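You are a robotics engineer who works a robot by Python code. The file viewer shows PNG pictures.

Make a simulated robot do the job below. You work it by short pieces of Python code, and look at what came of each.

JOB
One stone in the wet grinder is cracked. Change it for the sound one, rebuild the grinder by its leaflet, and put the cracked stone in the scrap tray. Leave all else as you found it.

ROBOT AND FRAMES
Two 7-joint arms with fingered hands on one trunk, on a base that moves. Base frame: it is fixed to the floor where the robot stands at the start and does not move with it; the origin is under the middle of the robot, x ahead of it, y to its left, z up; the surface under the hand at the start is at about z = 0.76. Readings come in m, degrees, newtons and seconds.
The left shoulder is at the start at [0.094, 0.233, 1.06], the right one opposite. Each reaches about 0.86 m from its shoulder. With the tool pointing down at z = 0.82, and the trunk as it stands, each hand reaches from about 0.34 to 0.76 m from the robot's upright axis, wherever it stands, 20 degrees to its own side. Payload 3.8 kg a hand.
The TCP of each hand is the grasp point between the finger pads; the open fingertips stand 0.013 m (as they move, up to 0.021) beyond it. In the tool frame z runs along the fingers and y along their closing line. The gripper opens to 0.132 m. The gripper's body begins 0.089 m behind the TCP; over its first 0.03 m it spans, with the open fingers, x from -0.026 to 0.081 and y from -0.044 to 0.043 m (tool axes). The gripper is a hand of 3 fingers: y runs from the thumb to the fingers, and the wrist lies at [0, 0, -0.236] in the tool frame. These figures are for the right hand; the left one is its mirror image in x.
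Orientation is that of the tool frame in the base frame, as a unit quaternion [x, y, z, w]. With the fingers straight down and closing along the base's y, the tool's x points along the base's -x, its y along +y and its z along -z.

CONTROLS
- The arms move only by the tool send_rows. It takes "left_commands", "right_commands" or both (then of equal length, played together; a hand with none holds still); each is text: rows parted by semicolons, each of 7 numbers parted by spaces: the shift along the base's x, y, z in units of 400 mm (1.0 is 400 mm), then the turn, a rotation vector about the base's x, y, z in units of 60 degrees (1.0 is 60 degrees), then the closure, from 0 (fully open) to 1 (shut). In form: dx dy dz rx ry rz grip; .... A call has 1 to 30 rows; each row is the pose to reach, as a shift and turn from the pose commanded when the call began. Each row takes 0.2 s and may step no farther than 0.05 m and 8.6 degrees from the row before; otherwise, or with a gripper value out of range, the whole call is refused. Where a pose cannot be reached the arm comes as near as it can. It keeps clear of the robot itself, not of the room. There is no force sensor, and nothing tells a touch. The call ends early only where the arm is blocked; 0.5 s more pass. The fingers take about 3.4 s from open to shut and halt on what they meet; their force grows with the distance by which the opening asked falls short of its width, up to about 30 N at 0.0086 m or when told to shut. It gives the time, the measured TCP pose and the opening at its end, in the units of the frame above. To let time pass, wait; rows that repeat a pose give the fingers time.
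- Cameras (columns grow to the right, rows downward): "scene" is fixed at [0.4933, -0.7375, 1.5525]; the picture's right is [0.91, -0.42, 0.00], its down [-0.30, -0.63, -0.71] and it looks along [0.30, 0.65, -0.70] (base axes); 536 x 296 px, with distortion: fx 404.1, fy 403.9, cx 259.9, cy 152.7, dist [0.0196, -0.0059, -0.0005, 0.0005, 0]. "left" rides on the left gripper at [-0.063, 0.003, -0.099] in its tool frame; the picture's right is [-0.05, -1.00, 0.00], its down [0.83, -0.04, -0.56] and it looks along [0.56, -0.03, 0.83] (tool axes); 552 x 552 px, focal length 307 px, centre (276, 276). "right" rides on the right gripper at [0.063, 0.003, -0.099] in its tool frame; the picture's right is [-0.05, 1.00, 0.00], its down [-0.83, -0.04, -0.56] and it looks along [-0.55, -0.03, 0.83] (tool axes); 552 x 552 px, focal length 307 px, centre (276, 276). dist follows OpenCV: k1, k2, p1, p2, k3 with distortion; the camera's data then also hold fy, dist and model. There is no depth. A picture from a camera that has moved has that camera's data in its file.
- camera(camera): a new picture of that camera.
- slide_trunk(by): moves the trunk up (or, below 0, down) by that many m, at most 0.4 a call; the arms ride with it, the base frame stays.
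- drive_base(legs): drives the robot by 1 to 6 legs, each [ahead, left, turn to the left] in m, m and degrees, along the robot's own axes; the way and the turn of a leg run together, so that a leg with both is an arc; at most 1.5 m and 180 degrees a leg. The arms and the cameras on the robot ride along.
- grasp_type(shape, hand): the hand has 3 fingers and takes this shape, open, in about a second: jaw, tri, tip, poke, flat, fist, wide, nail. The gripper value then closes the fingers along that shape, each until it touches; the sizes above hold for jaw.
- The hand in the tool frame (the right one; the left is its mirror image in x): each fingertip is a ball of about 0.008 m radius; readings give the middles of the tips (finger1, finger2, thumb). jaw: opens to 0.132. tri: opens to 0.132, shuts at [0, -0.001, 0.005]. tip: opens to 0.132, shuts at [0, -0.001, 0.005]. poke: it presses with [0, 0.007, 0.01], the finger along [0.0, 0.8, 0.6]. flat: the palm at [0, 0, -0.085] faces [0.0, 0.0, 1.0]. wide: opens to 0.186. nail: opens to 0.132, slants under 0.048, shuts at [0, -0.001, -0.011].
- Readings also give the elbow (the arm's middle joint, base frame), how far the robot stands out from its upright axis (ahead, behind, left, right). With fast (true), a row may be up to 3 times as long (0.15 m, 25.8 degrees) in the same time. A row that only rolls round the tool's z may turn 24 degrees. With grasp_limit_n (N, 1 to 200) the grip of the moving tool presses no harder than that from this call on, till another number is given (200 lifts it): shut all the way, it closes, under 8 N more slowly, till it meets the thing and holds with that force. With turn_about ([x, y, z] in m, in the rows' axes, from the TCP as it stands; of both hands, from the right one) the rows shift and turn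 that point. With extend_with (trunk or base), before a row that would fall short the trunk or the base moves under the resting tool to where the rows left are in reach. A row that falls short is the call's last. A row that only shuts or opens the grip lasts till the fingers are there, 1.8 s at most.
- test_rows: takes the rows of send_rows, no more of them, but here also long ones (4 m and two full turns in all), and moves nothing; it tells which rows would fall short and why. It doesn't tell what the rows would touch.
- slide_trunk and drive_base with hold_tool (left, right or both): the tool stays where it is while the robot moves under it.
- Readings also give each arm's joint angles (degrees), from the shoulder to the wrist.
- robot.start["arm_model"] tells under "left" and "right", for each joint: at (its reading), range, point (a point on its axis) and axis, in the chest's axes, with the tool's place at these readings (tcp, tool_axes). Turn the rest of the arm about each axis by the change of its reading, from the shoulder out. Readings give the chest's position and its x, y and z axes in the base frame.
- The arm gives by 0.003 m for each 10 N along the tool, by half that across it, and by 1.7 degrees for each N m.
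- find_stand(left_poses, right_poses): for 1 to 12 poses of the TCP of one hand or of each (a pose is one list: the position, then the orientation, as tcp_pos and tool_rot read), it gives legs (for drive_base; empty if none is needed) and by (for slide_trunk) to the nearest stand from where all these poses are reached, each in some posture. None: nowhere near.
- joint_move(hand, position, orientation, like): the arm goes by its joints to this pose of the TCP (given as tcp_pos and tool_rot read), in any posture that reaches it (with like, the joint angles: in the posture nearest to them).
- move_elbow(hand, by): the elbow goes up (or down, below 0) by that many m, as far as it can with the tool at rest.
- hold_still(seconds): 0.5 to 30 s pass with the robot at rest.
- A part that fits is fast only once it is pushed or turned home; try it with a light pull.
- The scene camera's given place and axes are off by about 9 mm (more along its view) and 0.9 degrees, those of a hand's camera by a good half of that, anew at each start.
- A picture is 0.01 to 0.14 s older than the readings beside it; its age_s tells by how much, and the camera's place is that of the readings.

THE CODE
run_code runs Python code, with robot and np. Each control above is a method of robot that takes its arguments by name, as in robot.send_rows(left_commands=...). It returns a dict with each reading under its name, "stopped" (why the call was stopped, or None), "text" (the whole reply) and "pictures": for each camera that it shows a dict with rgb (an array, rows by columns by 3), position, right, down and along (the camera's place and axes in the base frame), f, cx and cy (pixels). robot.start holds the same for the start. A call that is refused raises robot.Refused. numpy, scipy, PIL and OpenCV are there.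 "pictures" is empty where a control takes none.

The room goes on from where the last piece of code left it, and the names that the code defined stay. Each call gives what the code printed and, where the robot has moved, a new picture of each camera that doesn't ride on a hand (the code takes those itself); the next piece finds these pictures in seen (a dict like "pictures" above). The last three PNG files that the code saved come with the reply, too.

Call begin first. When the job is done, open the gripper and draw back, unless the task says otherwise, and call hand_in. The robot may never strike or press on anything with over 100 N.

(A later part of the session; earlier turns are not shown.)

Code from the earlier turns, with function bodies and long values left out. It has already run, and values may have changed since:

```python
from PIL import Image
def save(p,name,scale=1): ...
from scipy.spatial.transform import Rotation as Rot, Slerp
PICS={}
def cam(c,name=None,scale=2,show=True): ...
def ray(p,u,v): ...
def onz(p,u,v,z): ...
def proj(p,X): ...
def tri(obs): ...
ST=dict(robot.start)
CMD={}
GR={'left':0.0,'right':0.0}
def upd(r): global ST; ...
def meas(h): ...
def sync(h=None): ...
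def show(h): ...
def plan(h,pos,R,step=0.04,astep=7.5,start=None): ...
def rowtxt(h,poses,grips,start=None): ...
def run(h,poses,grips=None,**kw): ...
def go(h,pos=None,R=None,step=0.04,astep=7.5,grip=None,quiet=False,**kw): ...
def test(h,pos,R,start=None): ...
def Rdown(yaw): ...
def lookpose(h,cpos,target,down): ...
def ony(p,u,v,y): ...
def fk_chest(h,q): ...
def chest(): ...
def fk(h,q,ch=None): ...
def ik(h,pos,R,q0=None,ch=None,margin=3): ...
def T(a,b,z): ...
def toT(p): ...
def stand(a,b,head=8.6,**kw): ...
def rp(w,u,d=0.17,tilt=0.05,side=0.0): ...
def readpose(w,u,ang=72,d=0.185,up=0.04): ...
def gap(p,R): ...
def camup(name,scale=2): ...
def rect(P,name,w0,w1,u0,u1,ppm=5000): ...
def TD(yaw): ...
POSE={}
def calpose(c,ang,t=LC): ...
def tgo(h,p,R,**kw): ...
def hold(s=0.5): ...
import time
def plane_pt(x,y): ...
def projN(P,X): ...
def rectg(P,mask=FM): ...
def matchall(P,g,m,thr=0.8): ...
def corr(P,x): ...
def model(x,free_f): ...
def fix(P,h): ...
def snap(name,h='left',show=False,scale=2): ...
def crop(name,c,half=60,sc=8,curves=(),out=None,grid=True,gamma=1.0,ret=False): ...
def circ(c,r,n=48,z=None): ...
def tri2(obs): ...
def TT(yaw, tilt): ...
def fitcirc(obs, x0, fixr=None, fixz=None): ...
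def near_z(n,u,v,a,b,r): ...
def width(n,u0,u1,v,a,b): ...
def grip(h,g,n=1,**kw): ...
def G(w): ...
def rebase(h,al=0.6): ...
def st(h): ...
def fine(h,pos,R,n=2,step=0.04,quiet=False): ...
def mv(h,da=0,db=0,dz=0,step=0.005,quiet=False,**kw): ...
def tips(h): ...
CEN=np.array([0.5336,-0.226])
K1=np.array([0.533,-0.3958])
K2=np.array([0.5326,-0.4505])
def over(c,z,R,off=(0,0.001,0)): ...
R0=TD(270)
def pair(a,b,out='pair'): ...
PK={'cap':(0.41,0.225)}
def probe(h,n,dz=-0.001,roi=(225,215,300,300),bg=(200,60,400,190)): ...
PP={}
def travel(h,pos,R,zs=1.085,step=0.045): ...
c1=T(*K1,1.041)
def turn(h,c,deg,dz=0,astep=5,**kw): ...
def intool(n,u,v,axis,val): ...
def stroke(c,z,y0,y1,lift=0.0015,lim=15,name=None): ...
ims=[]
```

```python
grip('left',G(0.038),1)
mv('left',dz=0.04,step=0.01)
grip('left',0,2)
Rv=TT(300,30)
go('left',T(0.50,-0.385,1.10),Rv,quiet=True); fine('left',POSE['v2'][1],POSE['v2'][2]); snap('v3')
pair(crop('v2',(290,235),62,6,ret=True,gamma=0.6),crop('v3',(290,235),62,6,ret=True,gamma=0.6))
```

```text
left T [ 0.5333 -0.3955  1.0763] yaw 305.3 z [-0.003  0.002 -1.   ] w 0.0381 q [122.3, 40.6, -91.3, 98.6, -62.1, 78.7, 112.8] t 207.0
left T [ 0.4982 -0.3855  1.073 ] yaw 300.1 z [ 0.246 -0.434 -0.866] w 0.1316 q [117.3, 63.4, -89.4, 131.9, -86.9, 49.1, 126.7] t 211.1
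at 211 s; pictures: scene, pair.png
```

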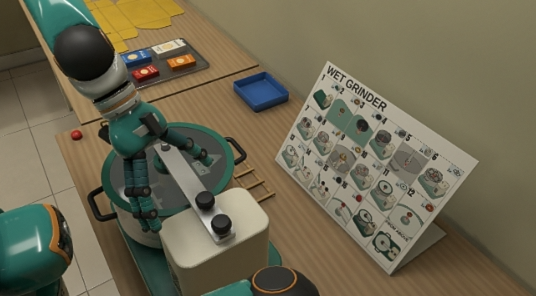

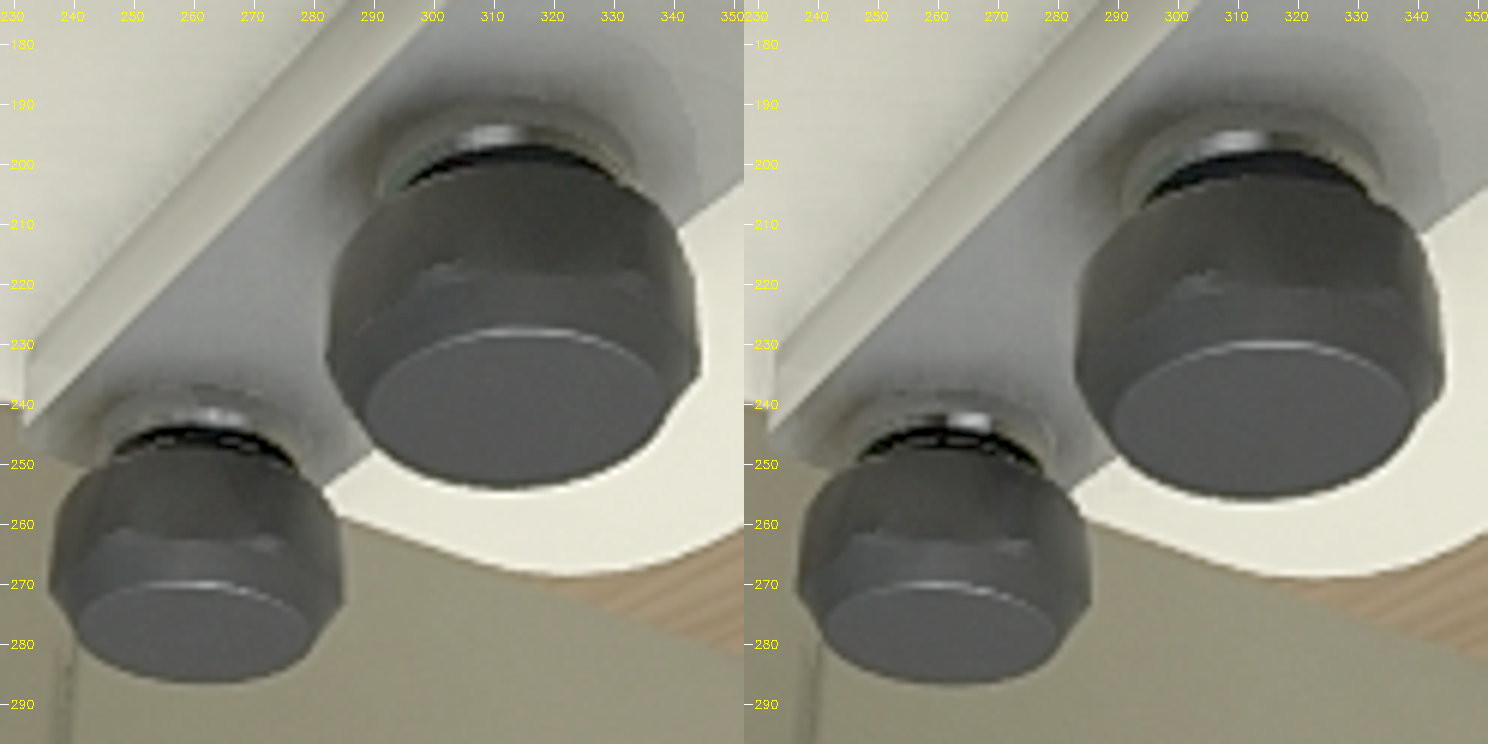

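```python
go('left',T(0.50,-0.385,1.10),Rv,quiet=True)
grip('left',G(0.045),2)
R=TD(275); go('left',over(K1,1.08,R),R,quiet=True); fine('left',over(K1,1.035,R),R,step=0.01)
print(grip('left',1.0,3,grasp_limit_n=20)); snap('w0')
mv('left',dz=0.004,step=0.001)
for k in range(2):
    turn('left',K1,-45,astep=5); turn('left',K1,45,astep=5)
snap('w1')
pair(crop('w0',(264,255),75,5,[circ(c1,0.0127)],ret=True,gamma=0.6),crop('w1',(264,255),75,5,[circ(c1,0.0127)],ret=True,gamma=0.6))
```

```text
left T [ 0.5342 -0.3968  1.0359] yaw 275.0 z [-0.003  0.    -1.   ] w 0.0447 q [117.7, 39.5, -91.2, 100.6, -67.4, 76.3, 85.2] t 218.7
(0.025, array([[-0.0117,  0.0214,  0.0047],
       [ 0.0117,  0.0198,  0.0052],
       [-0.0003, -0.0201,  0.004 ]]))
left T [ 0.5345 -0.3959  1.0365] yaw 274.9 z [-0.004  0.002 -1.   ] w 0.0241 q [117.8, 39.5, -91.1, 100.6, -67.3, 76.4, 85.1] t 221.4
left T [ 0.5334 -0.3983  1.037 ] yaw 229.7 z [ 0.007 -0.008 -1.   ] w 0.0226 q [113.8, 39.4, -86.2, 101.0, -70.9, 79.6, 41.8] t 223.7
left T [ 0.535  -0.3967  1.0358] yaw 275.0 z [ 0.003  0.003 -1.   ] w 0.0226 q [117.2, 39.3, -90.7, 100.5, -68.0, 76.6, 85.5] t 225.9
left T [ 0.5335 -0.3974  1.0364] yaw 229.7 z [ 0.004 -0.    -1.   ] w 0.0225 q [113.6, 39.3, -85.9, 100.9, -71.0, 80.0, 42.0] t 228.0
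left T [ 0.5342 -0.3964  1.0364] yaw 274.9 z [ 0.002  0.004 -1.   ] w 0.0223 q [118.1, 39.5, -91.4, 100.7, -67.3, 76.2, 85.3] t 230.1
at 230 s; pictures: scene, pair.png
```

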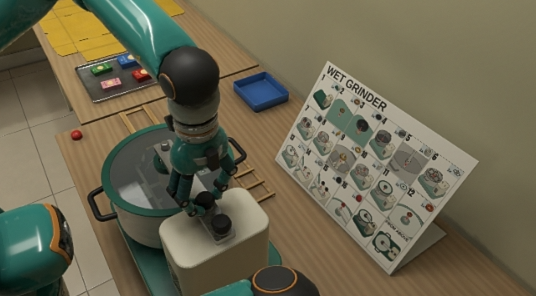

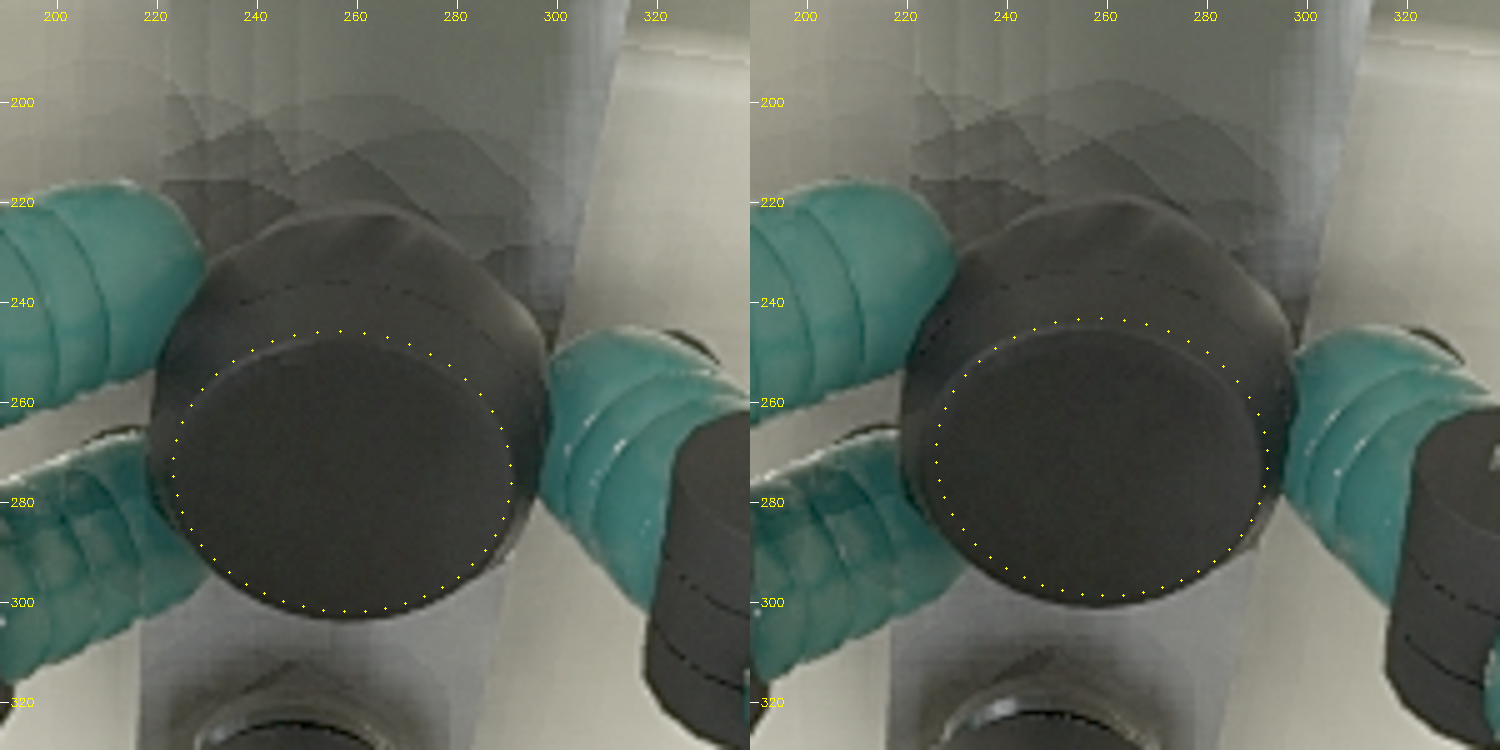

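```python
TURNED={'k1':305,'k2':0}
def yaw_of(R):
    x=toT(R.as_matrix()[:,0]); return np.degrees(np.arctan2(x[1],x[0]))%360
def roll_to(c,z,y0,y1):
    n=max(1,int(np.ceil(abs(y1-y0)/8))); ps=[(over(c,z,TD(y)),TD(y)) for y in np.linspace(y0,y1,n+1)[1:]]
    return run('left',ps)
def half(c,z,key,sgn=1,lift=0.0015,lim=15,name=None,pull=0.003):
    # from a grip at one end of the stroke: open, lift, roll to the other end, grip, turn
    h='left'; ya,yb=(90,270) if sgn>0 else (270,90)
    grip(h,G(0.038),1); y=yaw_of(CMD[h][1])
    go(h,over(c,z+0.02,TD(y)),TD(y),step=0.01,quiet=True)
    roll_to(c,z+0.02,y,ya); R=TD(ya)
    rebase(h,0.6); go(h,over(c,z,R),R,step=0.007,quiet=True); rebase(h,0.4); go(h,over(c,z,R),R,quiet=True)
    w,_=grip(h,1.0,2,grasp_limit_n=lim); z0=ST[h+'_tcp_pos'][2]
    turn(h,c,yb-ya,dz=lift,astep=7.5); TURNED[key]+=yb-ya
    z1=ST[h+'_tcp_pos'][2]
    if name: snap(name)
    mv(h,dz=pull,quiet=True); z2=ST[h+'_tcp_pos'][2]; w2=ST[h+'_gripper_width']
    mv(h,dz=-pull,quiet=True)
    print(TURNED,'w %.4f->%.4f z0 %.4f z1 %.4f pull %.4f'%(w,w2,z0,z1,z2)); return z2-z1
mv('left',dz=-0.003,quiet=True)
t0=time.time(); ims=[]
for i in range(3):
    d=half(K1,1.036+0.0005*i,'k1',name='u%d'%i); ims.append(crop('u%d'%i,(264,265),62,4,[circ(c1,0.0127)],ret=True,gamma=0.6))
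    if d>0.002: break
Image.fromarray(np.hstack(ims)).save('pair.png'); print(time.time()-t0)
```

```text
left T [ 0.5343 -0.3959  1.0363] yaw 269.9 z [-0.    -0.003 -1.   ] w 0.0245 q [115.8, 39.9, -88.3, 101.1, -69.2, 78.3, 81.3] t 247.6
{'k1': 485, 'k2': 0} w 0.0247->0.0244 z0 1.0365 z1 1.0363 pull 1.0365
left T [ 0.5333 -0.3954  1.037 ] yaw 270.0 z [-0.003  0.003 -1.   ] w 0.0268 q [113.3, 39.5, -85.4, 100.6, -70.8, 80.7, 81.8] t 265.2
{'k1': 665, 'k2': 0} w 0.0269->0.0251 z0 1.0359 z1 1.0370 pull 1.0384
left T [ 0.5337 -0.3958  1.0374] yaw 270.0 z [-0.001  0.004 -1.   ] w 0.0247 q [111.0, 39.0, -82.6, 100.3, -72.6, 83.2, 82.6] t 282.3
{'k1': 845, 'k2': 0} w 0.0246->0.0246 z0 1.0369 z1 1.0374 pull 1.0380
135.802978515625
at 283 s; pictures: scene, pair.png
```

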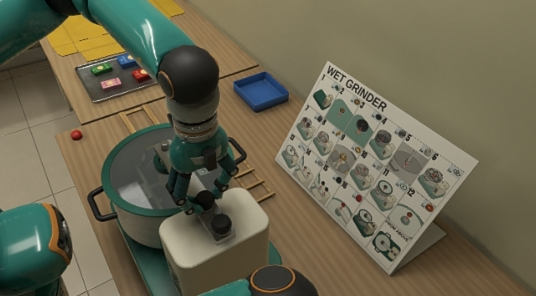

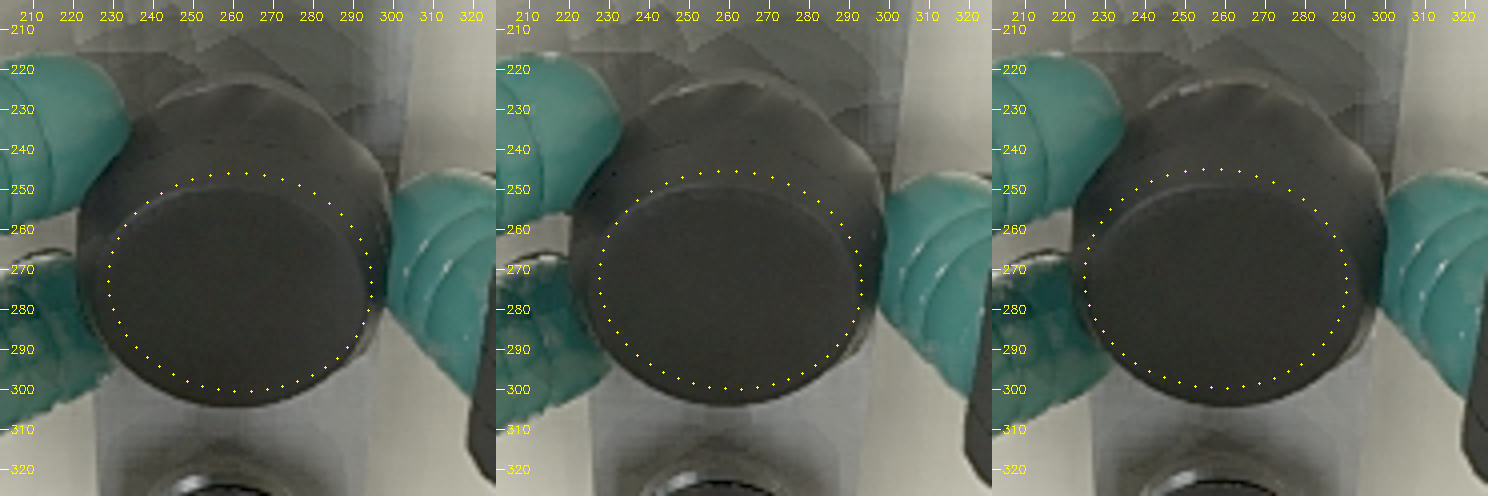

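```python
def longstroke(c,z,key,sgn=1,lift=0.0015,lim=15,name=None,pull=0.003,rng=(60,300),astep=15,up=0.018):
    h='left'; ya,yb=rng if sgn>0 else rng[::-1]
    grip(h,G(0.038),1); y=yaw_of(CMD[h][1])
    ps=[(over(c,z+up*k,TD(y)),TD(y)) for k in (0.5,1,1)]
    n=max(1,int(np.ceil(abs(ya-y)/20))); ps+=[(over(c,z+up,TD(t)),TD(t)) for t in np.linspace(y,ya,n+1)[1:]]
    if not run(h,ps,fast=True): return None
    R=TD(ya); rebase(h,0.6); go(h,over(c,z,R),R,step=0.007,quiet=True)
    e=toT(meas(h)[0]-CMD[h][0])
    w,_=grip(h,1.0,2,grasp_limit_n=lim); z0=ST[h+'_tcp_pos'][2]
    if name: snap(name+'s')
    if not turn(h,c,yb-ya,dz=lift,astep=astep,fast=astep>8): return None
    TURNED[key]+=yb-ya
    z1=ST[h+'_tcp_pos'][2]; z2=z1; w2=ST[h+'_gripper_width']
    if name: snap(name)
    if pull:
        mv(h,dz=pull,quiet=True); z2=ST[h+'_tcp_pos'][2]; w2=ST[h+'_gripper_width']
        if z2-z1<0.002: mv(h,dz=-pull,quiet=True)
    print(TURNED,'e',e,'w %.4f->%.4f z0 %.4f z1 %.4f pull %.4f'%(w,w2,z0,z1,z2)); return z2-z1
t0=time.time(); ims=[]
for i in range(4):
    z=1.0345+TURNED['k1']/360*0.0011
    d=longstroke(K1,z,'k1',name='u%d'%i,lift=0.002)
    ims.append(crop('u%d'%i,(264,265),62,3,[circ(c1+[0,0,TURNED['k1']/360*0.0011],0.0127)],ret=True,gamma=0.6))
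    if d is None or d>0.002: break
Image.fromarray(np.hstack(ims)).save('pair.png'); print(time.time()-t0)
```

```text
left T [ 0.5332 -0.3951  1.0383] yaw 300.1 z [-0.002 -0.003 -1.   ] w 0.0249 q [111.5, 39.6, -82.9, 100.8, -72.3, 82.5, 112.6] t 294.4
{'k1': 1085, 'k2': 0} e [ 0.0013 -0.0001  0.0007] w 0.0249->0.0245 z0 1.0378 z1 1.0383 pull 1.0388
left T [ 0.5328 -0.3968  1.0388] yaw 300.3 z [-0.004 -0.002 -1.   ] w 0.0236 q [108.9, 39.0, -79.3, 100.6, -74.2, 85.6, 113.6] t 306.8
{'k1': 1325, 'k2': 0} e [ 0.0004 -0.0006  0.0005] w 0.0241->0.0235 z0 1.0383 z1 1.0388 pull 1.0403
left T [ 0.5339 -0.3939  1.0403] yaw 300.5 z [ 0.003  0.001 -1.   ] w 0.0244 q [106.5, 38.6, -76.1, 100.7, -76.3, 88.2, 114.5] t 319.4
{'k1': 1565, 'k2': 0} e [-0.0003 -0.0011 -0.    ] w 0.0252->0.0244 z0 1.0377 z1 1.0403 pull 1.0434
83.38831233978271
at 320 s; pictures: scene, pair.png
```

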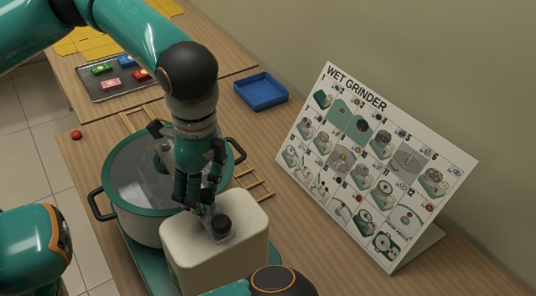

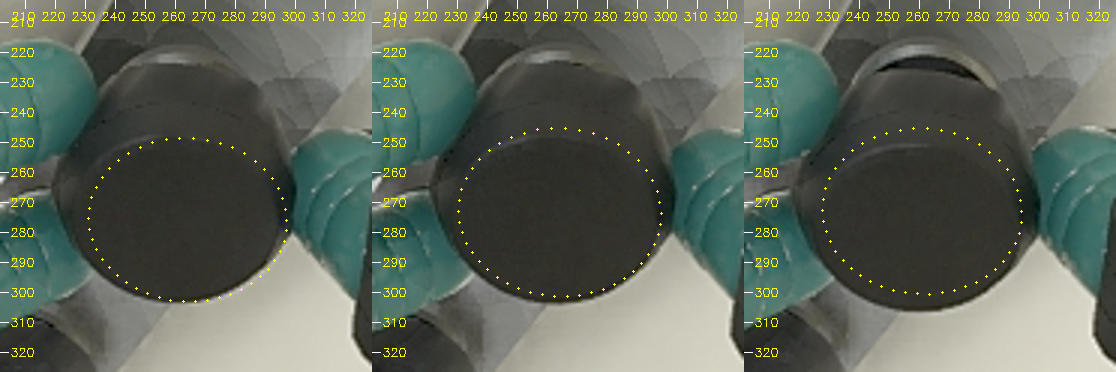

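```python
mv('left',dz=0.015,step=0.003); snap('x1')
mv('left',dz=0.03,step=0.01); snap('x2')
pair(crop('x1',(264,245),75,5,ret=True,gamma=0.6),crop('x2',(264,215),75,5,ret=True,gamma=0.6))
go('left',over(K1,1.09,R0),R0,quiet=True)
PK['k1']=(0.49,0.225)
travel('left',over(PK['k1'],0.80,R0),R0,zs=1.09); fine('left',over(PK['k1'],0.785,R0),R0,step=0.01); snap('x3'); crop('x3',(264,255),75,5,gamma=0.6)
```

```text
left T [ 0.5345 -0.3959  1.0582] yaw 300.2 z [ 0.003  0.001 -1.   ] w 0.0244 q [107.9, 38.9, -75.0, 99.8, -74.7, 89.7, 113.8] t 321.3
left T [ 0.5341 -0.3951  1.0878] yaw 300.2 z [ 0.004  0.002 -1.   ] w 0.0244 q [110.3, 39.3, -73.2, 97.9, -72.0, 92.4, 112.8] t 322.5
left T [0.4913 0.2256 0.7854] yaw 270.0 z [-0.003  0.003 -1.   ] w 0.0243 q [54.9, 90.5, -86.6, 73.6, -69.7, 52.4, -11.2] t 330.3
at 330 s; pictures: scene, pair.png, x3_c.png
```

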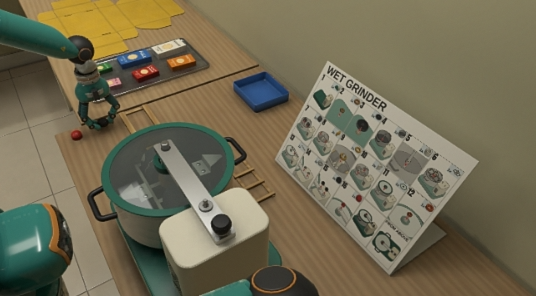

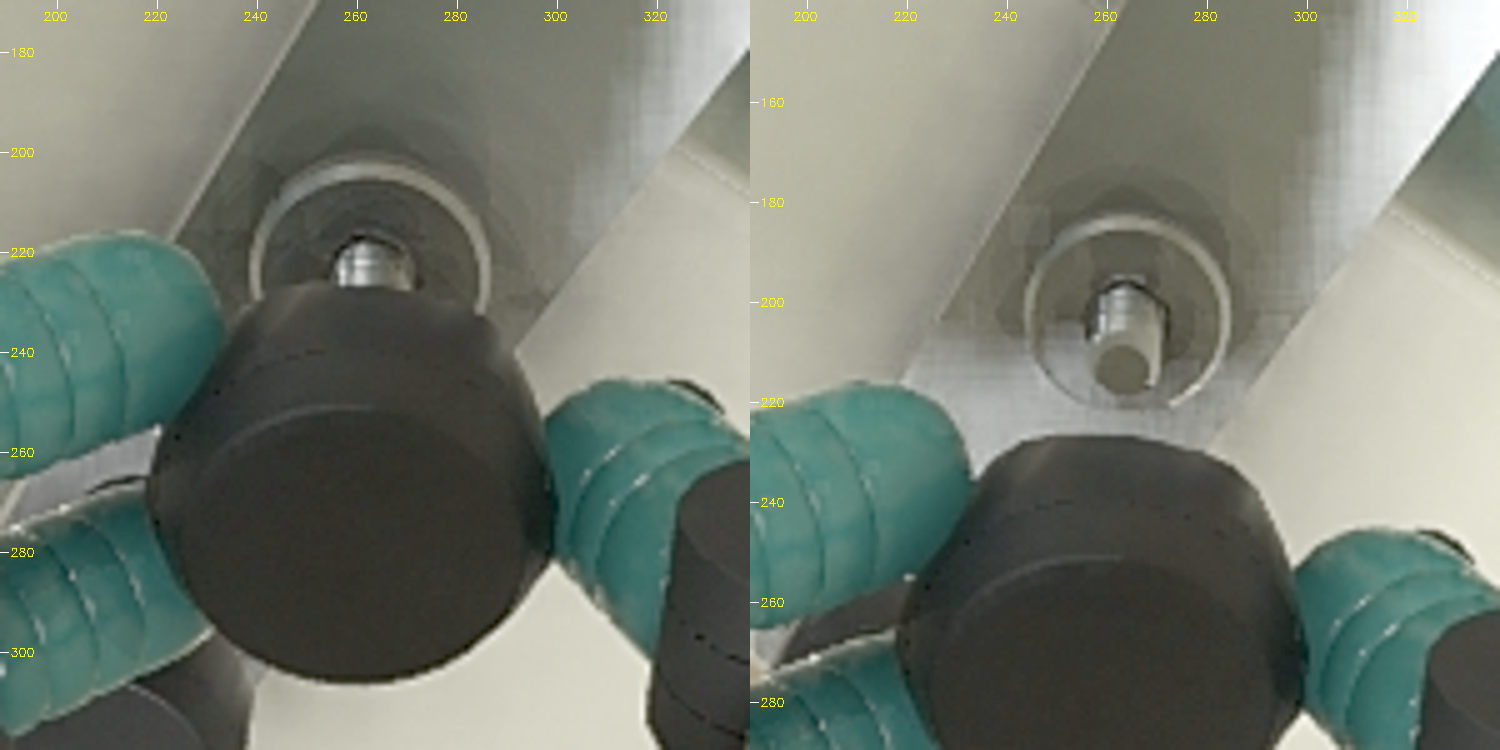

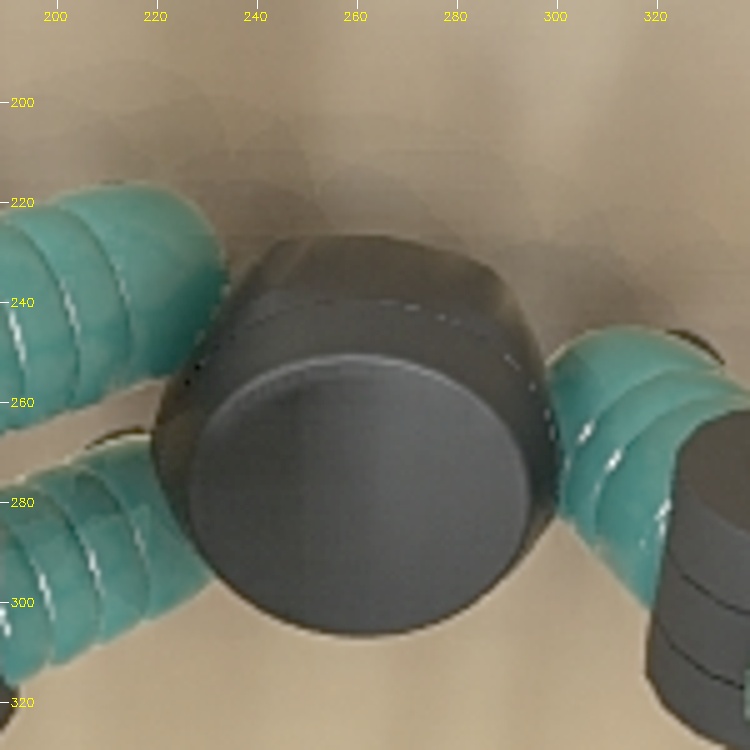

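```python
fine('left',over(PK['k1'],0.7738,R0),R0,step=0.004,n=1); snap('x4')
print(grip('left',G(0.046),2)); snap('x5'); PP['k1']=(CMD['left'],meas('left'))
mv('left',dz=0.04,step=0.01)
a=crop('x4',(264,265),62,4,ret=True,gamma=0.6); b=crop('x5',(264,265),62,4,ret=True,gamma=0.6)
R=TD(270); travel('left',over(K2,1.06,R),R); fine('left',over(K2,1.055,R),R); snap('y0'); c2=T(*K2,1.041)
c=crop('y0',(264,200),124,2,[circ(c2,0.0127),circ(T(*K1,1.0208),0.012)],ret=True,gamma=0.6)
Image.fromarray(np.hstack([a,b,c])).save('pair.png'); crop('y0',T(*K1,1.025),45,10,[circ(T(*K1,1.0208),0.012),circ(T(*K1,1.0168),0.012),circ(T(*K1,1.035),0.003)])
```

```text
left T [0.4918 0.2249 0.7742] yaw 270.0 z [-0.004  0.002 -1.   ] w 0.0243 q [54.0, 89.2, -86.7, 72.4, -69.4, 51.4, -11.6] t 331.7
(0.042, array([[-0.0116,  0.0271,  0.0044],
       [ 0.0122,  0.0273,  0.0045],
       [-0.0002, -0.0257,  0.0023]]))
left T [0.4917 0.2253 0.8122] yaw 270.0 z [-0.003  0.003 -1.   ] w 0.0475 q [56.4, 93.9, -85.3, 76.6, -70.3, 55.1, -10.4] t 334.8
left T [ 0.5341 -0.451   1.0558] yaw 270.0 z [-0.001  0.002 -1.   ] w 0.0479 q [108.4, 28.9, -73.2, 91.2, -76.6, 91.6, 85.2] t 341.9
at 342 s; pictures: scene, pair.png, y0_c.png
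```

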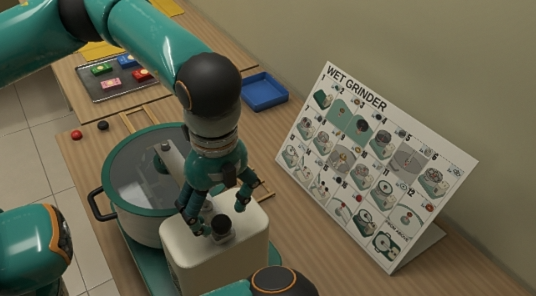

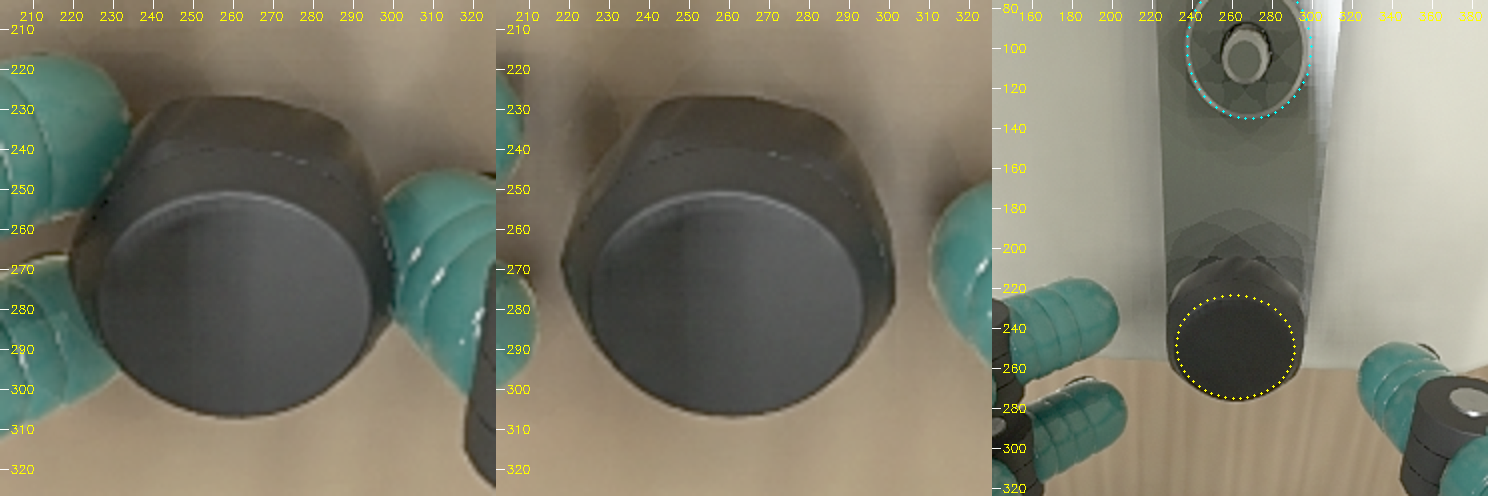

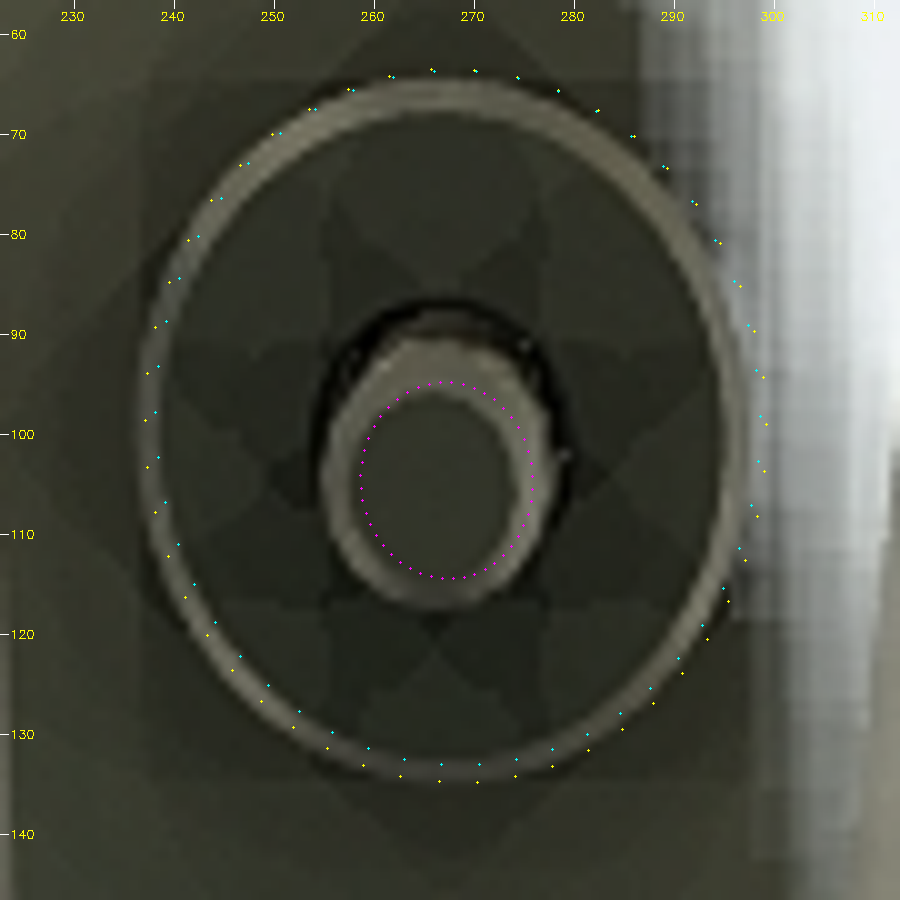

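```python
ims=[]
for i in range(6):
    z=1.0345+TURNED['k2']/360*0.00125
    d=longstroke(K2,z,'k2',name='u%d'%i,lift=0.002,rng=(40,340),pull=0.003 if i>=3 else 0)
    ims.append(crop('u%d'%i,(264,265),62,2,[circ(c2+[0,0,TURNED['k2']/360*0.00125],0.0127)],ret=True,gamma=0.6))
    if d is None or d>0.002: break
Image.fromarray(np.hstack(ims)).save('pair.png')
```

```text
left T [ 0.5333 -0.4505  1.0356] yaw 340.3 z [ 0.  0. -1.] w 0.0248 q [107.7, 29.0, -75.6, 92.5, -77.4, 88.9, 155.9] t 354.1
{'k1': 1565, 'k2': 300} e [ 0.0014 -0.0006 -0.0001] w 0.0267->0.0248 z0 1.0345 z1 1.0356 pull 1.0356
left T [ 0.5316 -0.45    1.0363] yaw 340.3 z [-0.006 -0.    -1.   ] w 0.0254 q [110.0, 29.6, -78.7, 92.4, -74.8, 86.3, 154.9] t 367.1
{'k1': 1565, 'k2': 600} e [-0.0015  0.0006 -0.0001] w 0.0258->0.0254 z0 1.0352 z1 1.0363 pull 1.0363
left T [ 0.5311 -0.4492  1.0377] yaw 340.4 z [-0.004 -0.001 -1.   ] w 0.0257 q [107.0, 28.9, -74.5, 92.4, -77.7, 89.8, 156.1] t 380.1
{'k1': 1565, 'k2': 900} e [-0.0001 -0.0004  0.0014] w 0.0261->0.0257 z0 1.0378 z1 1.0377 pull 1.0377
left T [ 0.5331 -0.4499  1.0398] yaw 340.0 z [-0.005  0.003 -1.   ] w 0.0258 q [109.8, 29.6, -77.8, 92.3, -75.0, 87.2, 155.0] t 393.9
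{'k1': 1565, 'k2': 1200} e [-0.0007  0.0003  0.0008] w 0.0269->0.0258 z0 1.0381 z1 1.0398 pull 1.0403
left T [ 0.5336 -0.4499  1.0411] yaw 340.3 z [-0.001  0.002 -1.   ] w 0.0234 q [113.0, 30.1, -82.0, 92.0, -72.0, 83.9, 154.0] t 408.1
{'k1': 1565, 'k2': 1500} e [-0.0005  0.0004  0.    ] w 0.0247->0.0234 z0 1.0387 z1 1.0411 pull 1.0440
at 409 s; pictures: scene, pair.png
```

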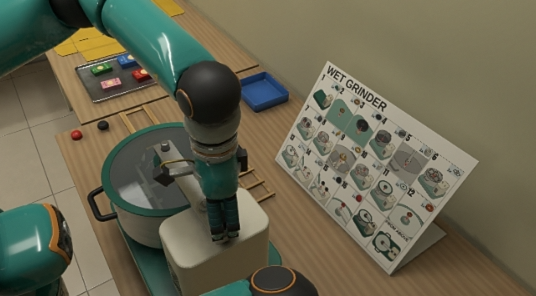

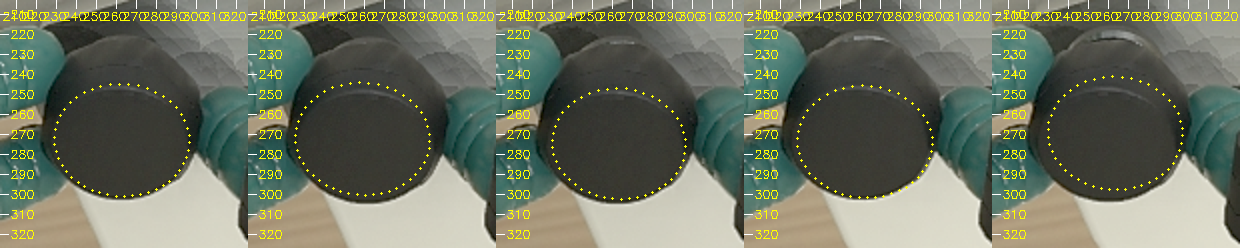

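```python
mv('left',dz=0.015,step=0.003); mv('left',dz=0.03,step=0.01); snap('x2')
a=crop('x2',(264,215),75,4,ret=True,gamma=0.6)
go('left',over(K2,1.09,R0),R0,quiet=True)
PK['k2']=(0.41,0.17)
travel('left',over(PK['k2'],0.80,R0),R0,zs=1.09); fine('left',over(PK['k2'],0.785,R0),R0,step=0.01); snap('x3'); b=crop('x3',(264,255),75,4,gamma=0.6,ret=True)
pair(a,b)
```

```text
left T [ 0.5326 -0.4495  1.0599] yaw 340.0 z [-0.002  0.    -1.   ] w 0.0234 q [114.4, 30.5, -80.8, 91.3, -70.5, 85.5, 153.2] t 409.9
left T [ 0.5333 -0.4494  1.0893] yaw 340.0 z [-0.002  0.    -1.   ] w 0.0234 q [116.7, 31.2, -79.1, 89.5, -68.1, 88.3, 152.0] t 411.1
left T [0.4109 0.1698 0.7851] yaw 269.8 z [ 0.007 -0.002 -1.   ] w 0.0246 q [59.1, 102.6, -99.3, 99.9, -79.5, 40.1, 3.8] t 420.5
at 421 s; pictures: scene, pair.png
```

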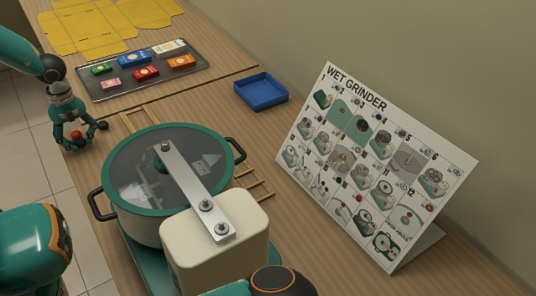

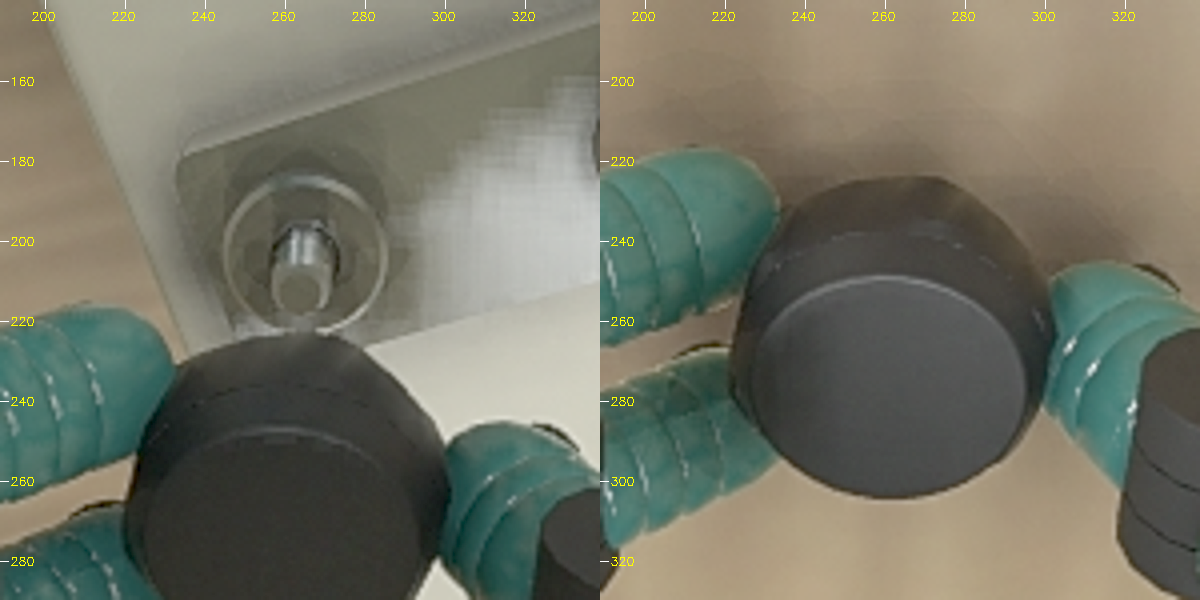

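```python
fine('left',over(PK['k2'],0.775,R0),R0,step=0.004,n=1); snap('x4')
print(grip('left',G(0.046),2)); snap('x5'); PP['k2']=(CMD['left'],meas('left'))
mv('left',dz=0.04,step=0.01)
pair(crop('x4',(264,265),62,4,ret=True,gamma=0.6),crop('x5',(264,265),62,4,ret=True,gamma=0.6))
grip('left',0,1)
travel('left',T(0.535,-0.15,1.10),R0,zs=1.10)
R=TT(270,35); go('left',T(0.535,-0.19,1.10),R,quiet=True); go('left',T(0.535,-0.20,1.05),R,quiet=True); snap('v4'); crop('v4',T(*CEN,1.02),50,8)
go('left',T(0.535,-0.2,1.10),R,quiet=True)
go('left',T(0.50,-0.385,1.10),Rv,quiet=True); go('left',T(0.505,-0.40,1.06),Rv); snap('v5'); crop('v5',T(0.533,-0.415,1.02),70,7)
```

```text
left T [0.4125 0.1697 0.7746] yaw 270.2 z [ 0.  0. -1.] w 0.0246 q [63.6, 101.4, -105.0, 99.2, -79.7, 38.6, 4.9] t 422.1
(0.0464, array([[-0.012 ,  0.0304,  0.0053],
       [ 0.0126,  0.0304,  0.005 ],
       [ 0.0002, -0.0338,  0.0039]]))
left T [0.4102 0.1693 0.816 ] yaw 270.0 z [ 0.  0. -1.] w 0.0469 q [66.0, 107.0, -102.1, 103.2, -79.3, 44.2, 4.1] t 424.8
left pos [ 0.5586 -0.3199  1.0596] x [ 0.536 -0.681  0.499] y [-0.784 -0.621 -0.003] z [ 0.312 -0.389 -0.867] w 0.1318 q [102.2, 57.7, -73.8, 129.6, -93.5, 60.8, 128.2] elb [0.4274, 0.0651, 1.281]
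at 435 s; pictures: scene, pair.png, v4_c.png, v5_c.png
```

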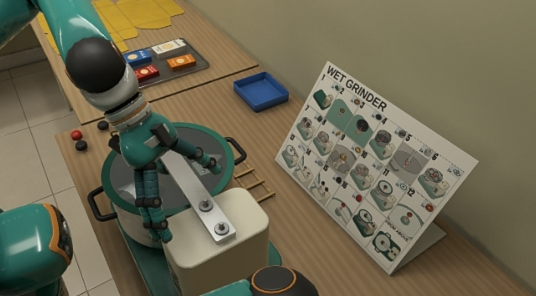

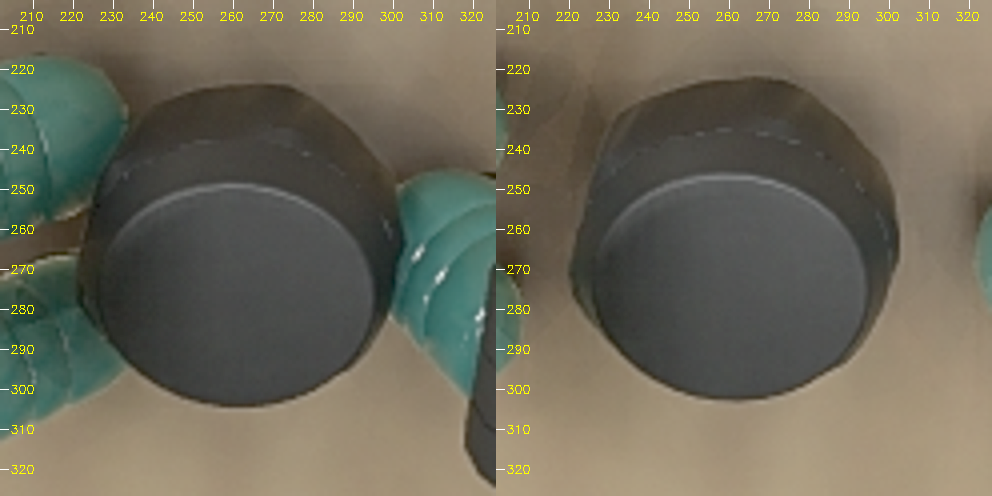

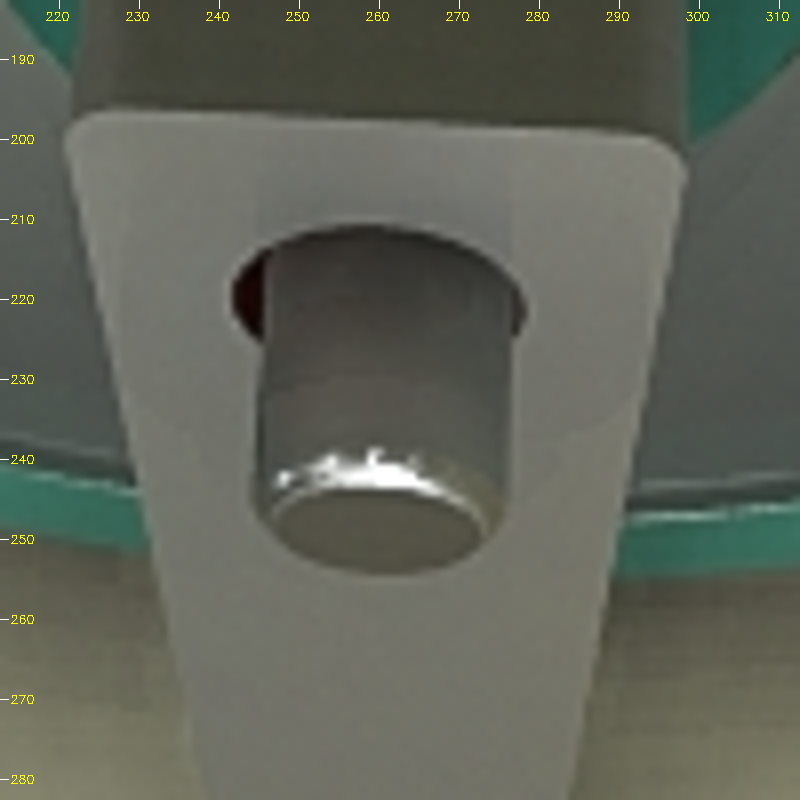

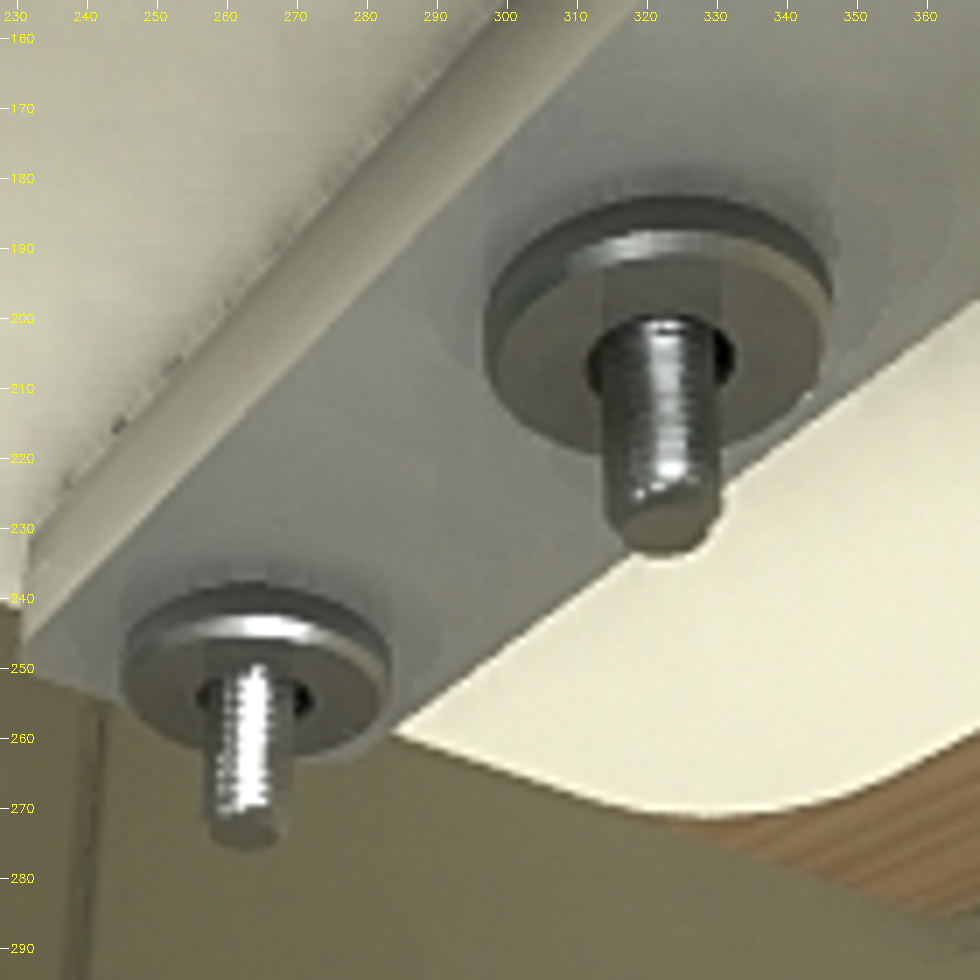

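```python
print('stud1 top',(lambda X,e:(toT(X),e))(*tri([(PICS['v5'],322.5,230.3),(PICS['y0'],266,105.3)])))
print('w1',width('v5',296.7,346.7,200,*K1),[round(near_z('v5',323,v,*K1,r),4) for v,r in ((182.3,0.012),(187.3,0.012),(191.7,0.011),(199.5,0.005))])
print('stud2',width('v5',256.5,269.5,265,*K2),'w2',width('v5',245,283.3,251,*K2),[round(near_z('v5',263,v,*K2,r),4) for v,r in ((237.7,0.012),(242.3,0.012),(245.8,0.011),(273.5,0))])
print('shaft',width('v4',244.5,276.5,243,*CEN),'hole',width('v4',241.7,278.5,220,*CEN),[round(near_z('v4',260,v,*CEN,r),4) for v,r in ((210.7,0.009),(249,0))])
for n,u,v in [('v4',221,200),('v4',298.3,204),('v4',260,197.6),('v5',230.7,246),('v5',284,258.7)]: print(toT(onz(PICS[n],u,v,1.0168)))
```

```text
stud1 top (array([ 0.5327, -0.3959,  1.034 ]), [[-0.4, 0.1], [0.4, -0.4]])
w1 (np.float64(0.01188657458971893), np.float64(-0.012017323695935389)) [np.float64(1.0161), np.float64(1.0191), np.float64(1.0207), np.float64(1.0202)]
stud2 (np.float64(0.004055946103042621), np.float64(-0.0038079336761838722)) w2 (np.float64(0.011603410843020759), np.float64(-0.012050781439825298)) [np.float64(1.0166), np.float64(1.0197), np.float64(1.0215), np.float64(1.0341)]
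shaft (np.float64(0.009110316247358329), np.float64(-0.006927836516799971)) hole (np.float64(0.011421100458592705), np.float64(-0.007561141925506776)) [np.float64(1.0128), np.float64(1.0292)]
[ 0.5146 -0.2037  1.0168]
[ 0.5491 -0.2038  1.0168]
[ 0.532  -0.2004  1.0168]
[ 0.514  -0.4594  1.0168]
[ 0.55   -0.4541  1.0168]
at 435 s; pictures: none, as the robot has not moved
```

```python
go('left',T(0.505,-0.40,1.10),Rv,quiet=True)
go('left',over(K2,1.08,R0),R0,quiet=True)
upd(robot.grasp_type(shape='nail',hand='left')); GR['left']=0
print(grip('left',G(0.031),2))
fine('left',over(K2,1.04,R0),R0,step=0.01); hold(); snap('n0',show=True)
crop('n0',(264,265),90,6,[circ(T(*K2,1.0207),0.011)]+list(tips('left')),gamma=0.7)
```

```text
(0.031, array([[-0.0117,  0.0241, -0.0096],
       [ 0.0118,  0.0236, -0.0109],
       [ 0.0006, -0.025 , -0.0121]]))
left T [ 0.5339 -0.4507  1.0401] yaw 269.9 z [-0.001  0.002 -1.   ] w 0.031 q [110.4, 29.6, -78.6, 92.1, -74.7, 86.4, 84.6] t 444.0
at 445 s; pictures: scene, n0.png, n0_c.png
```

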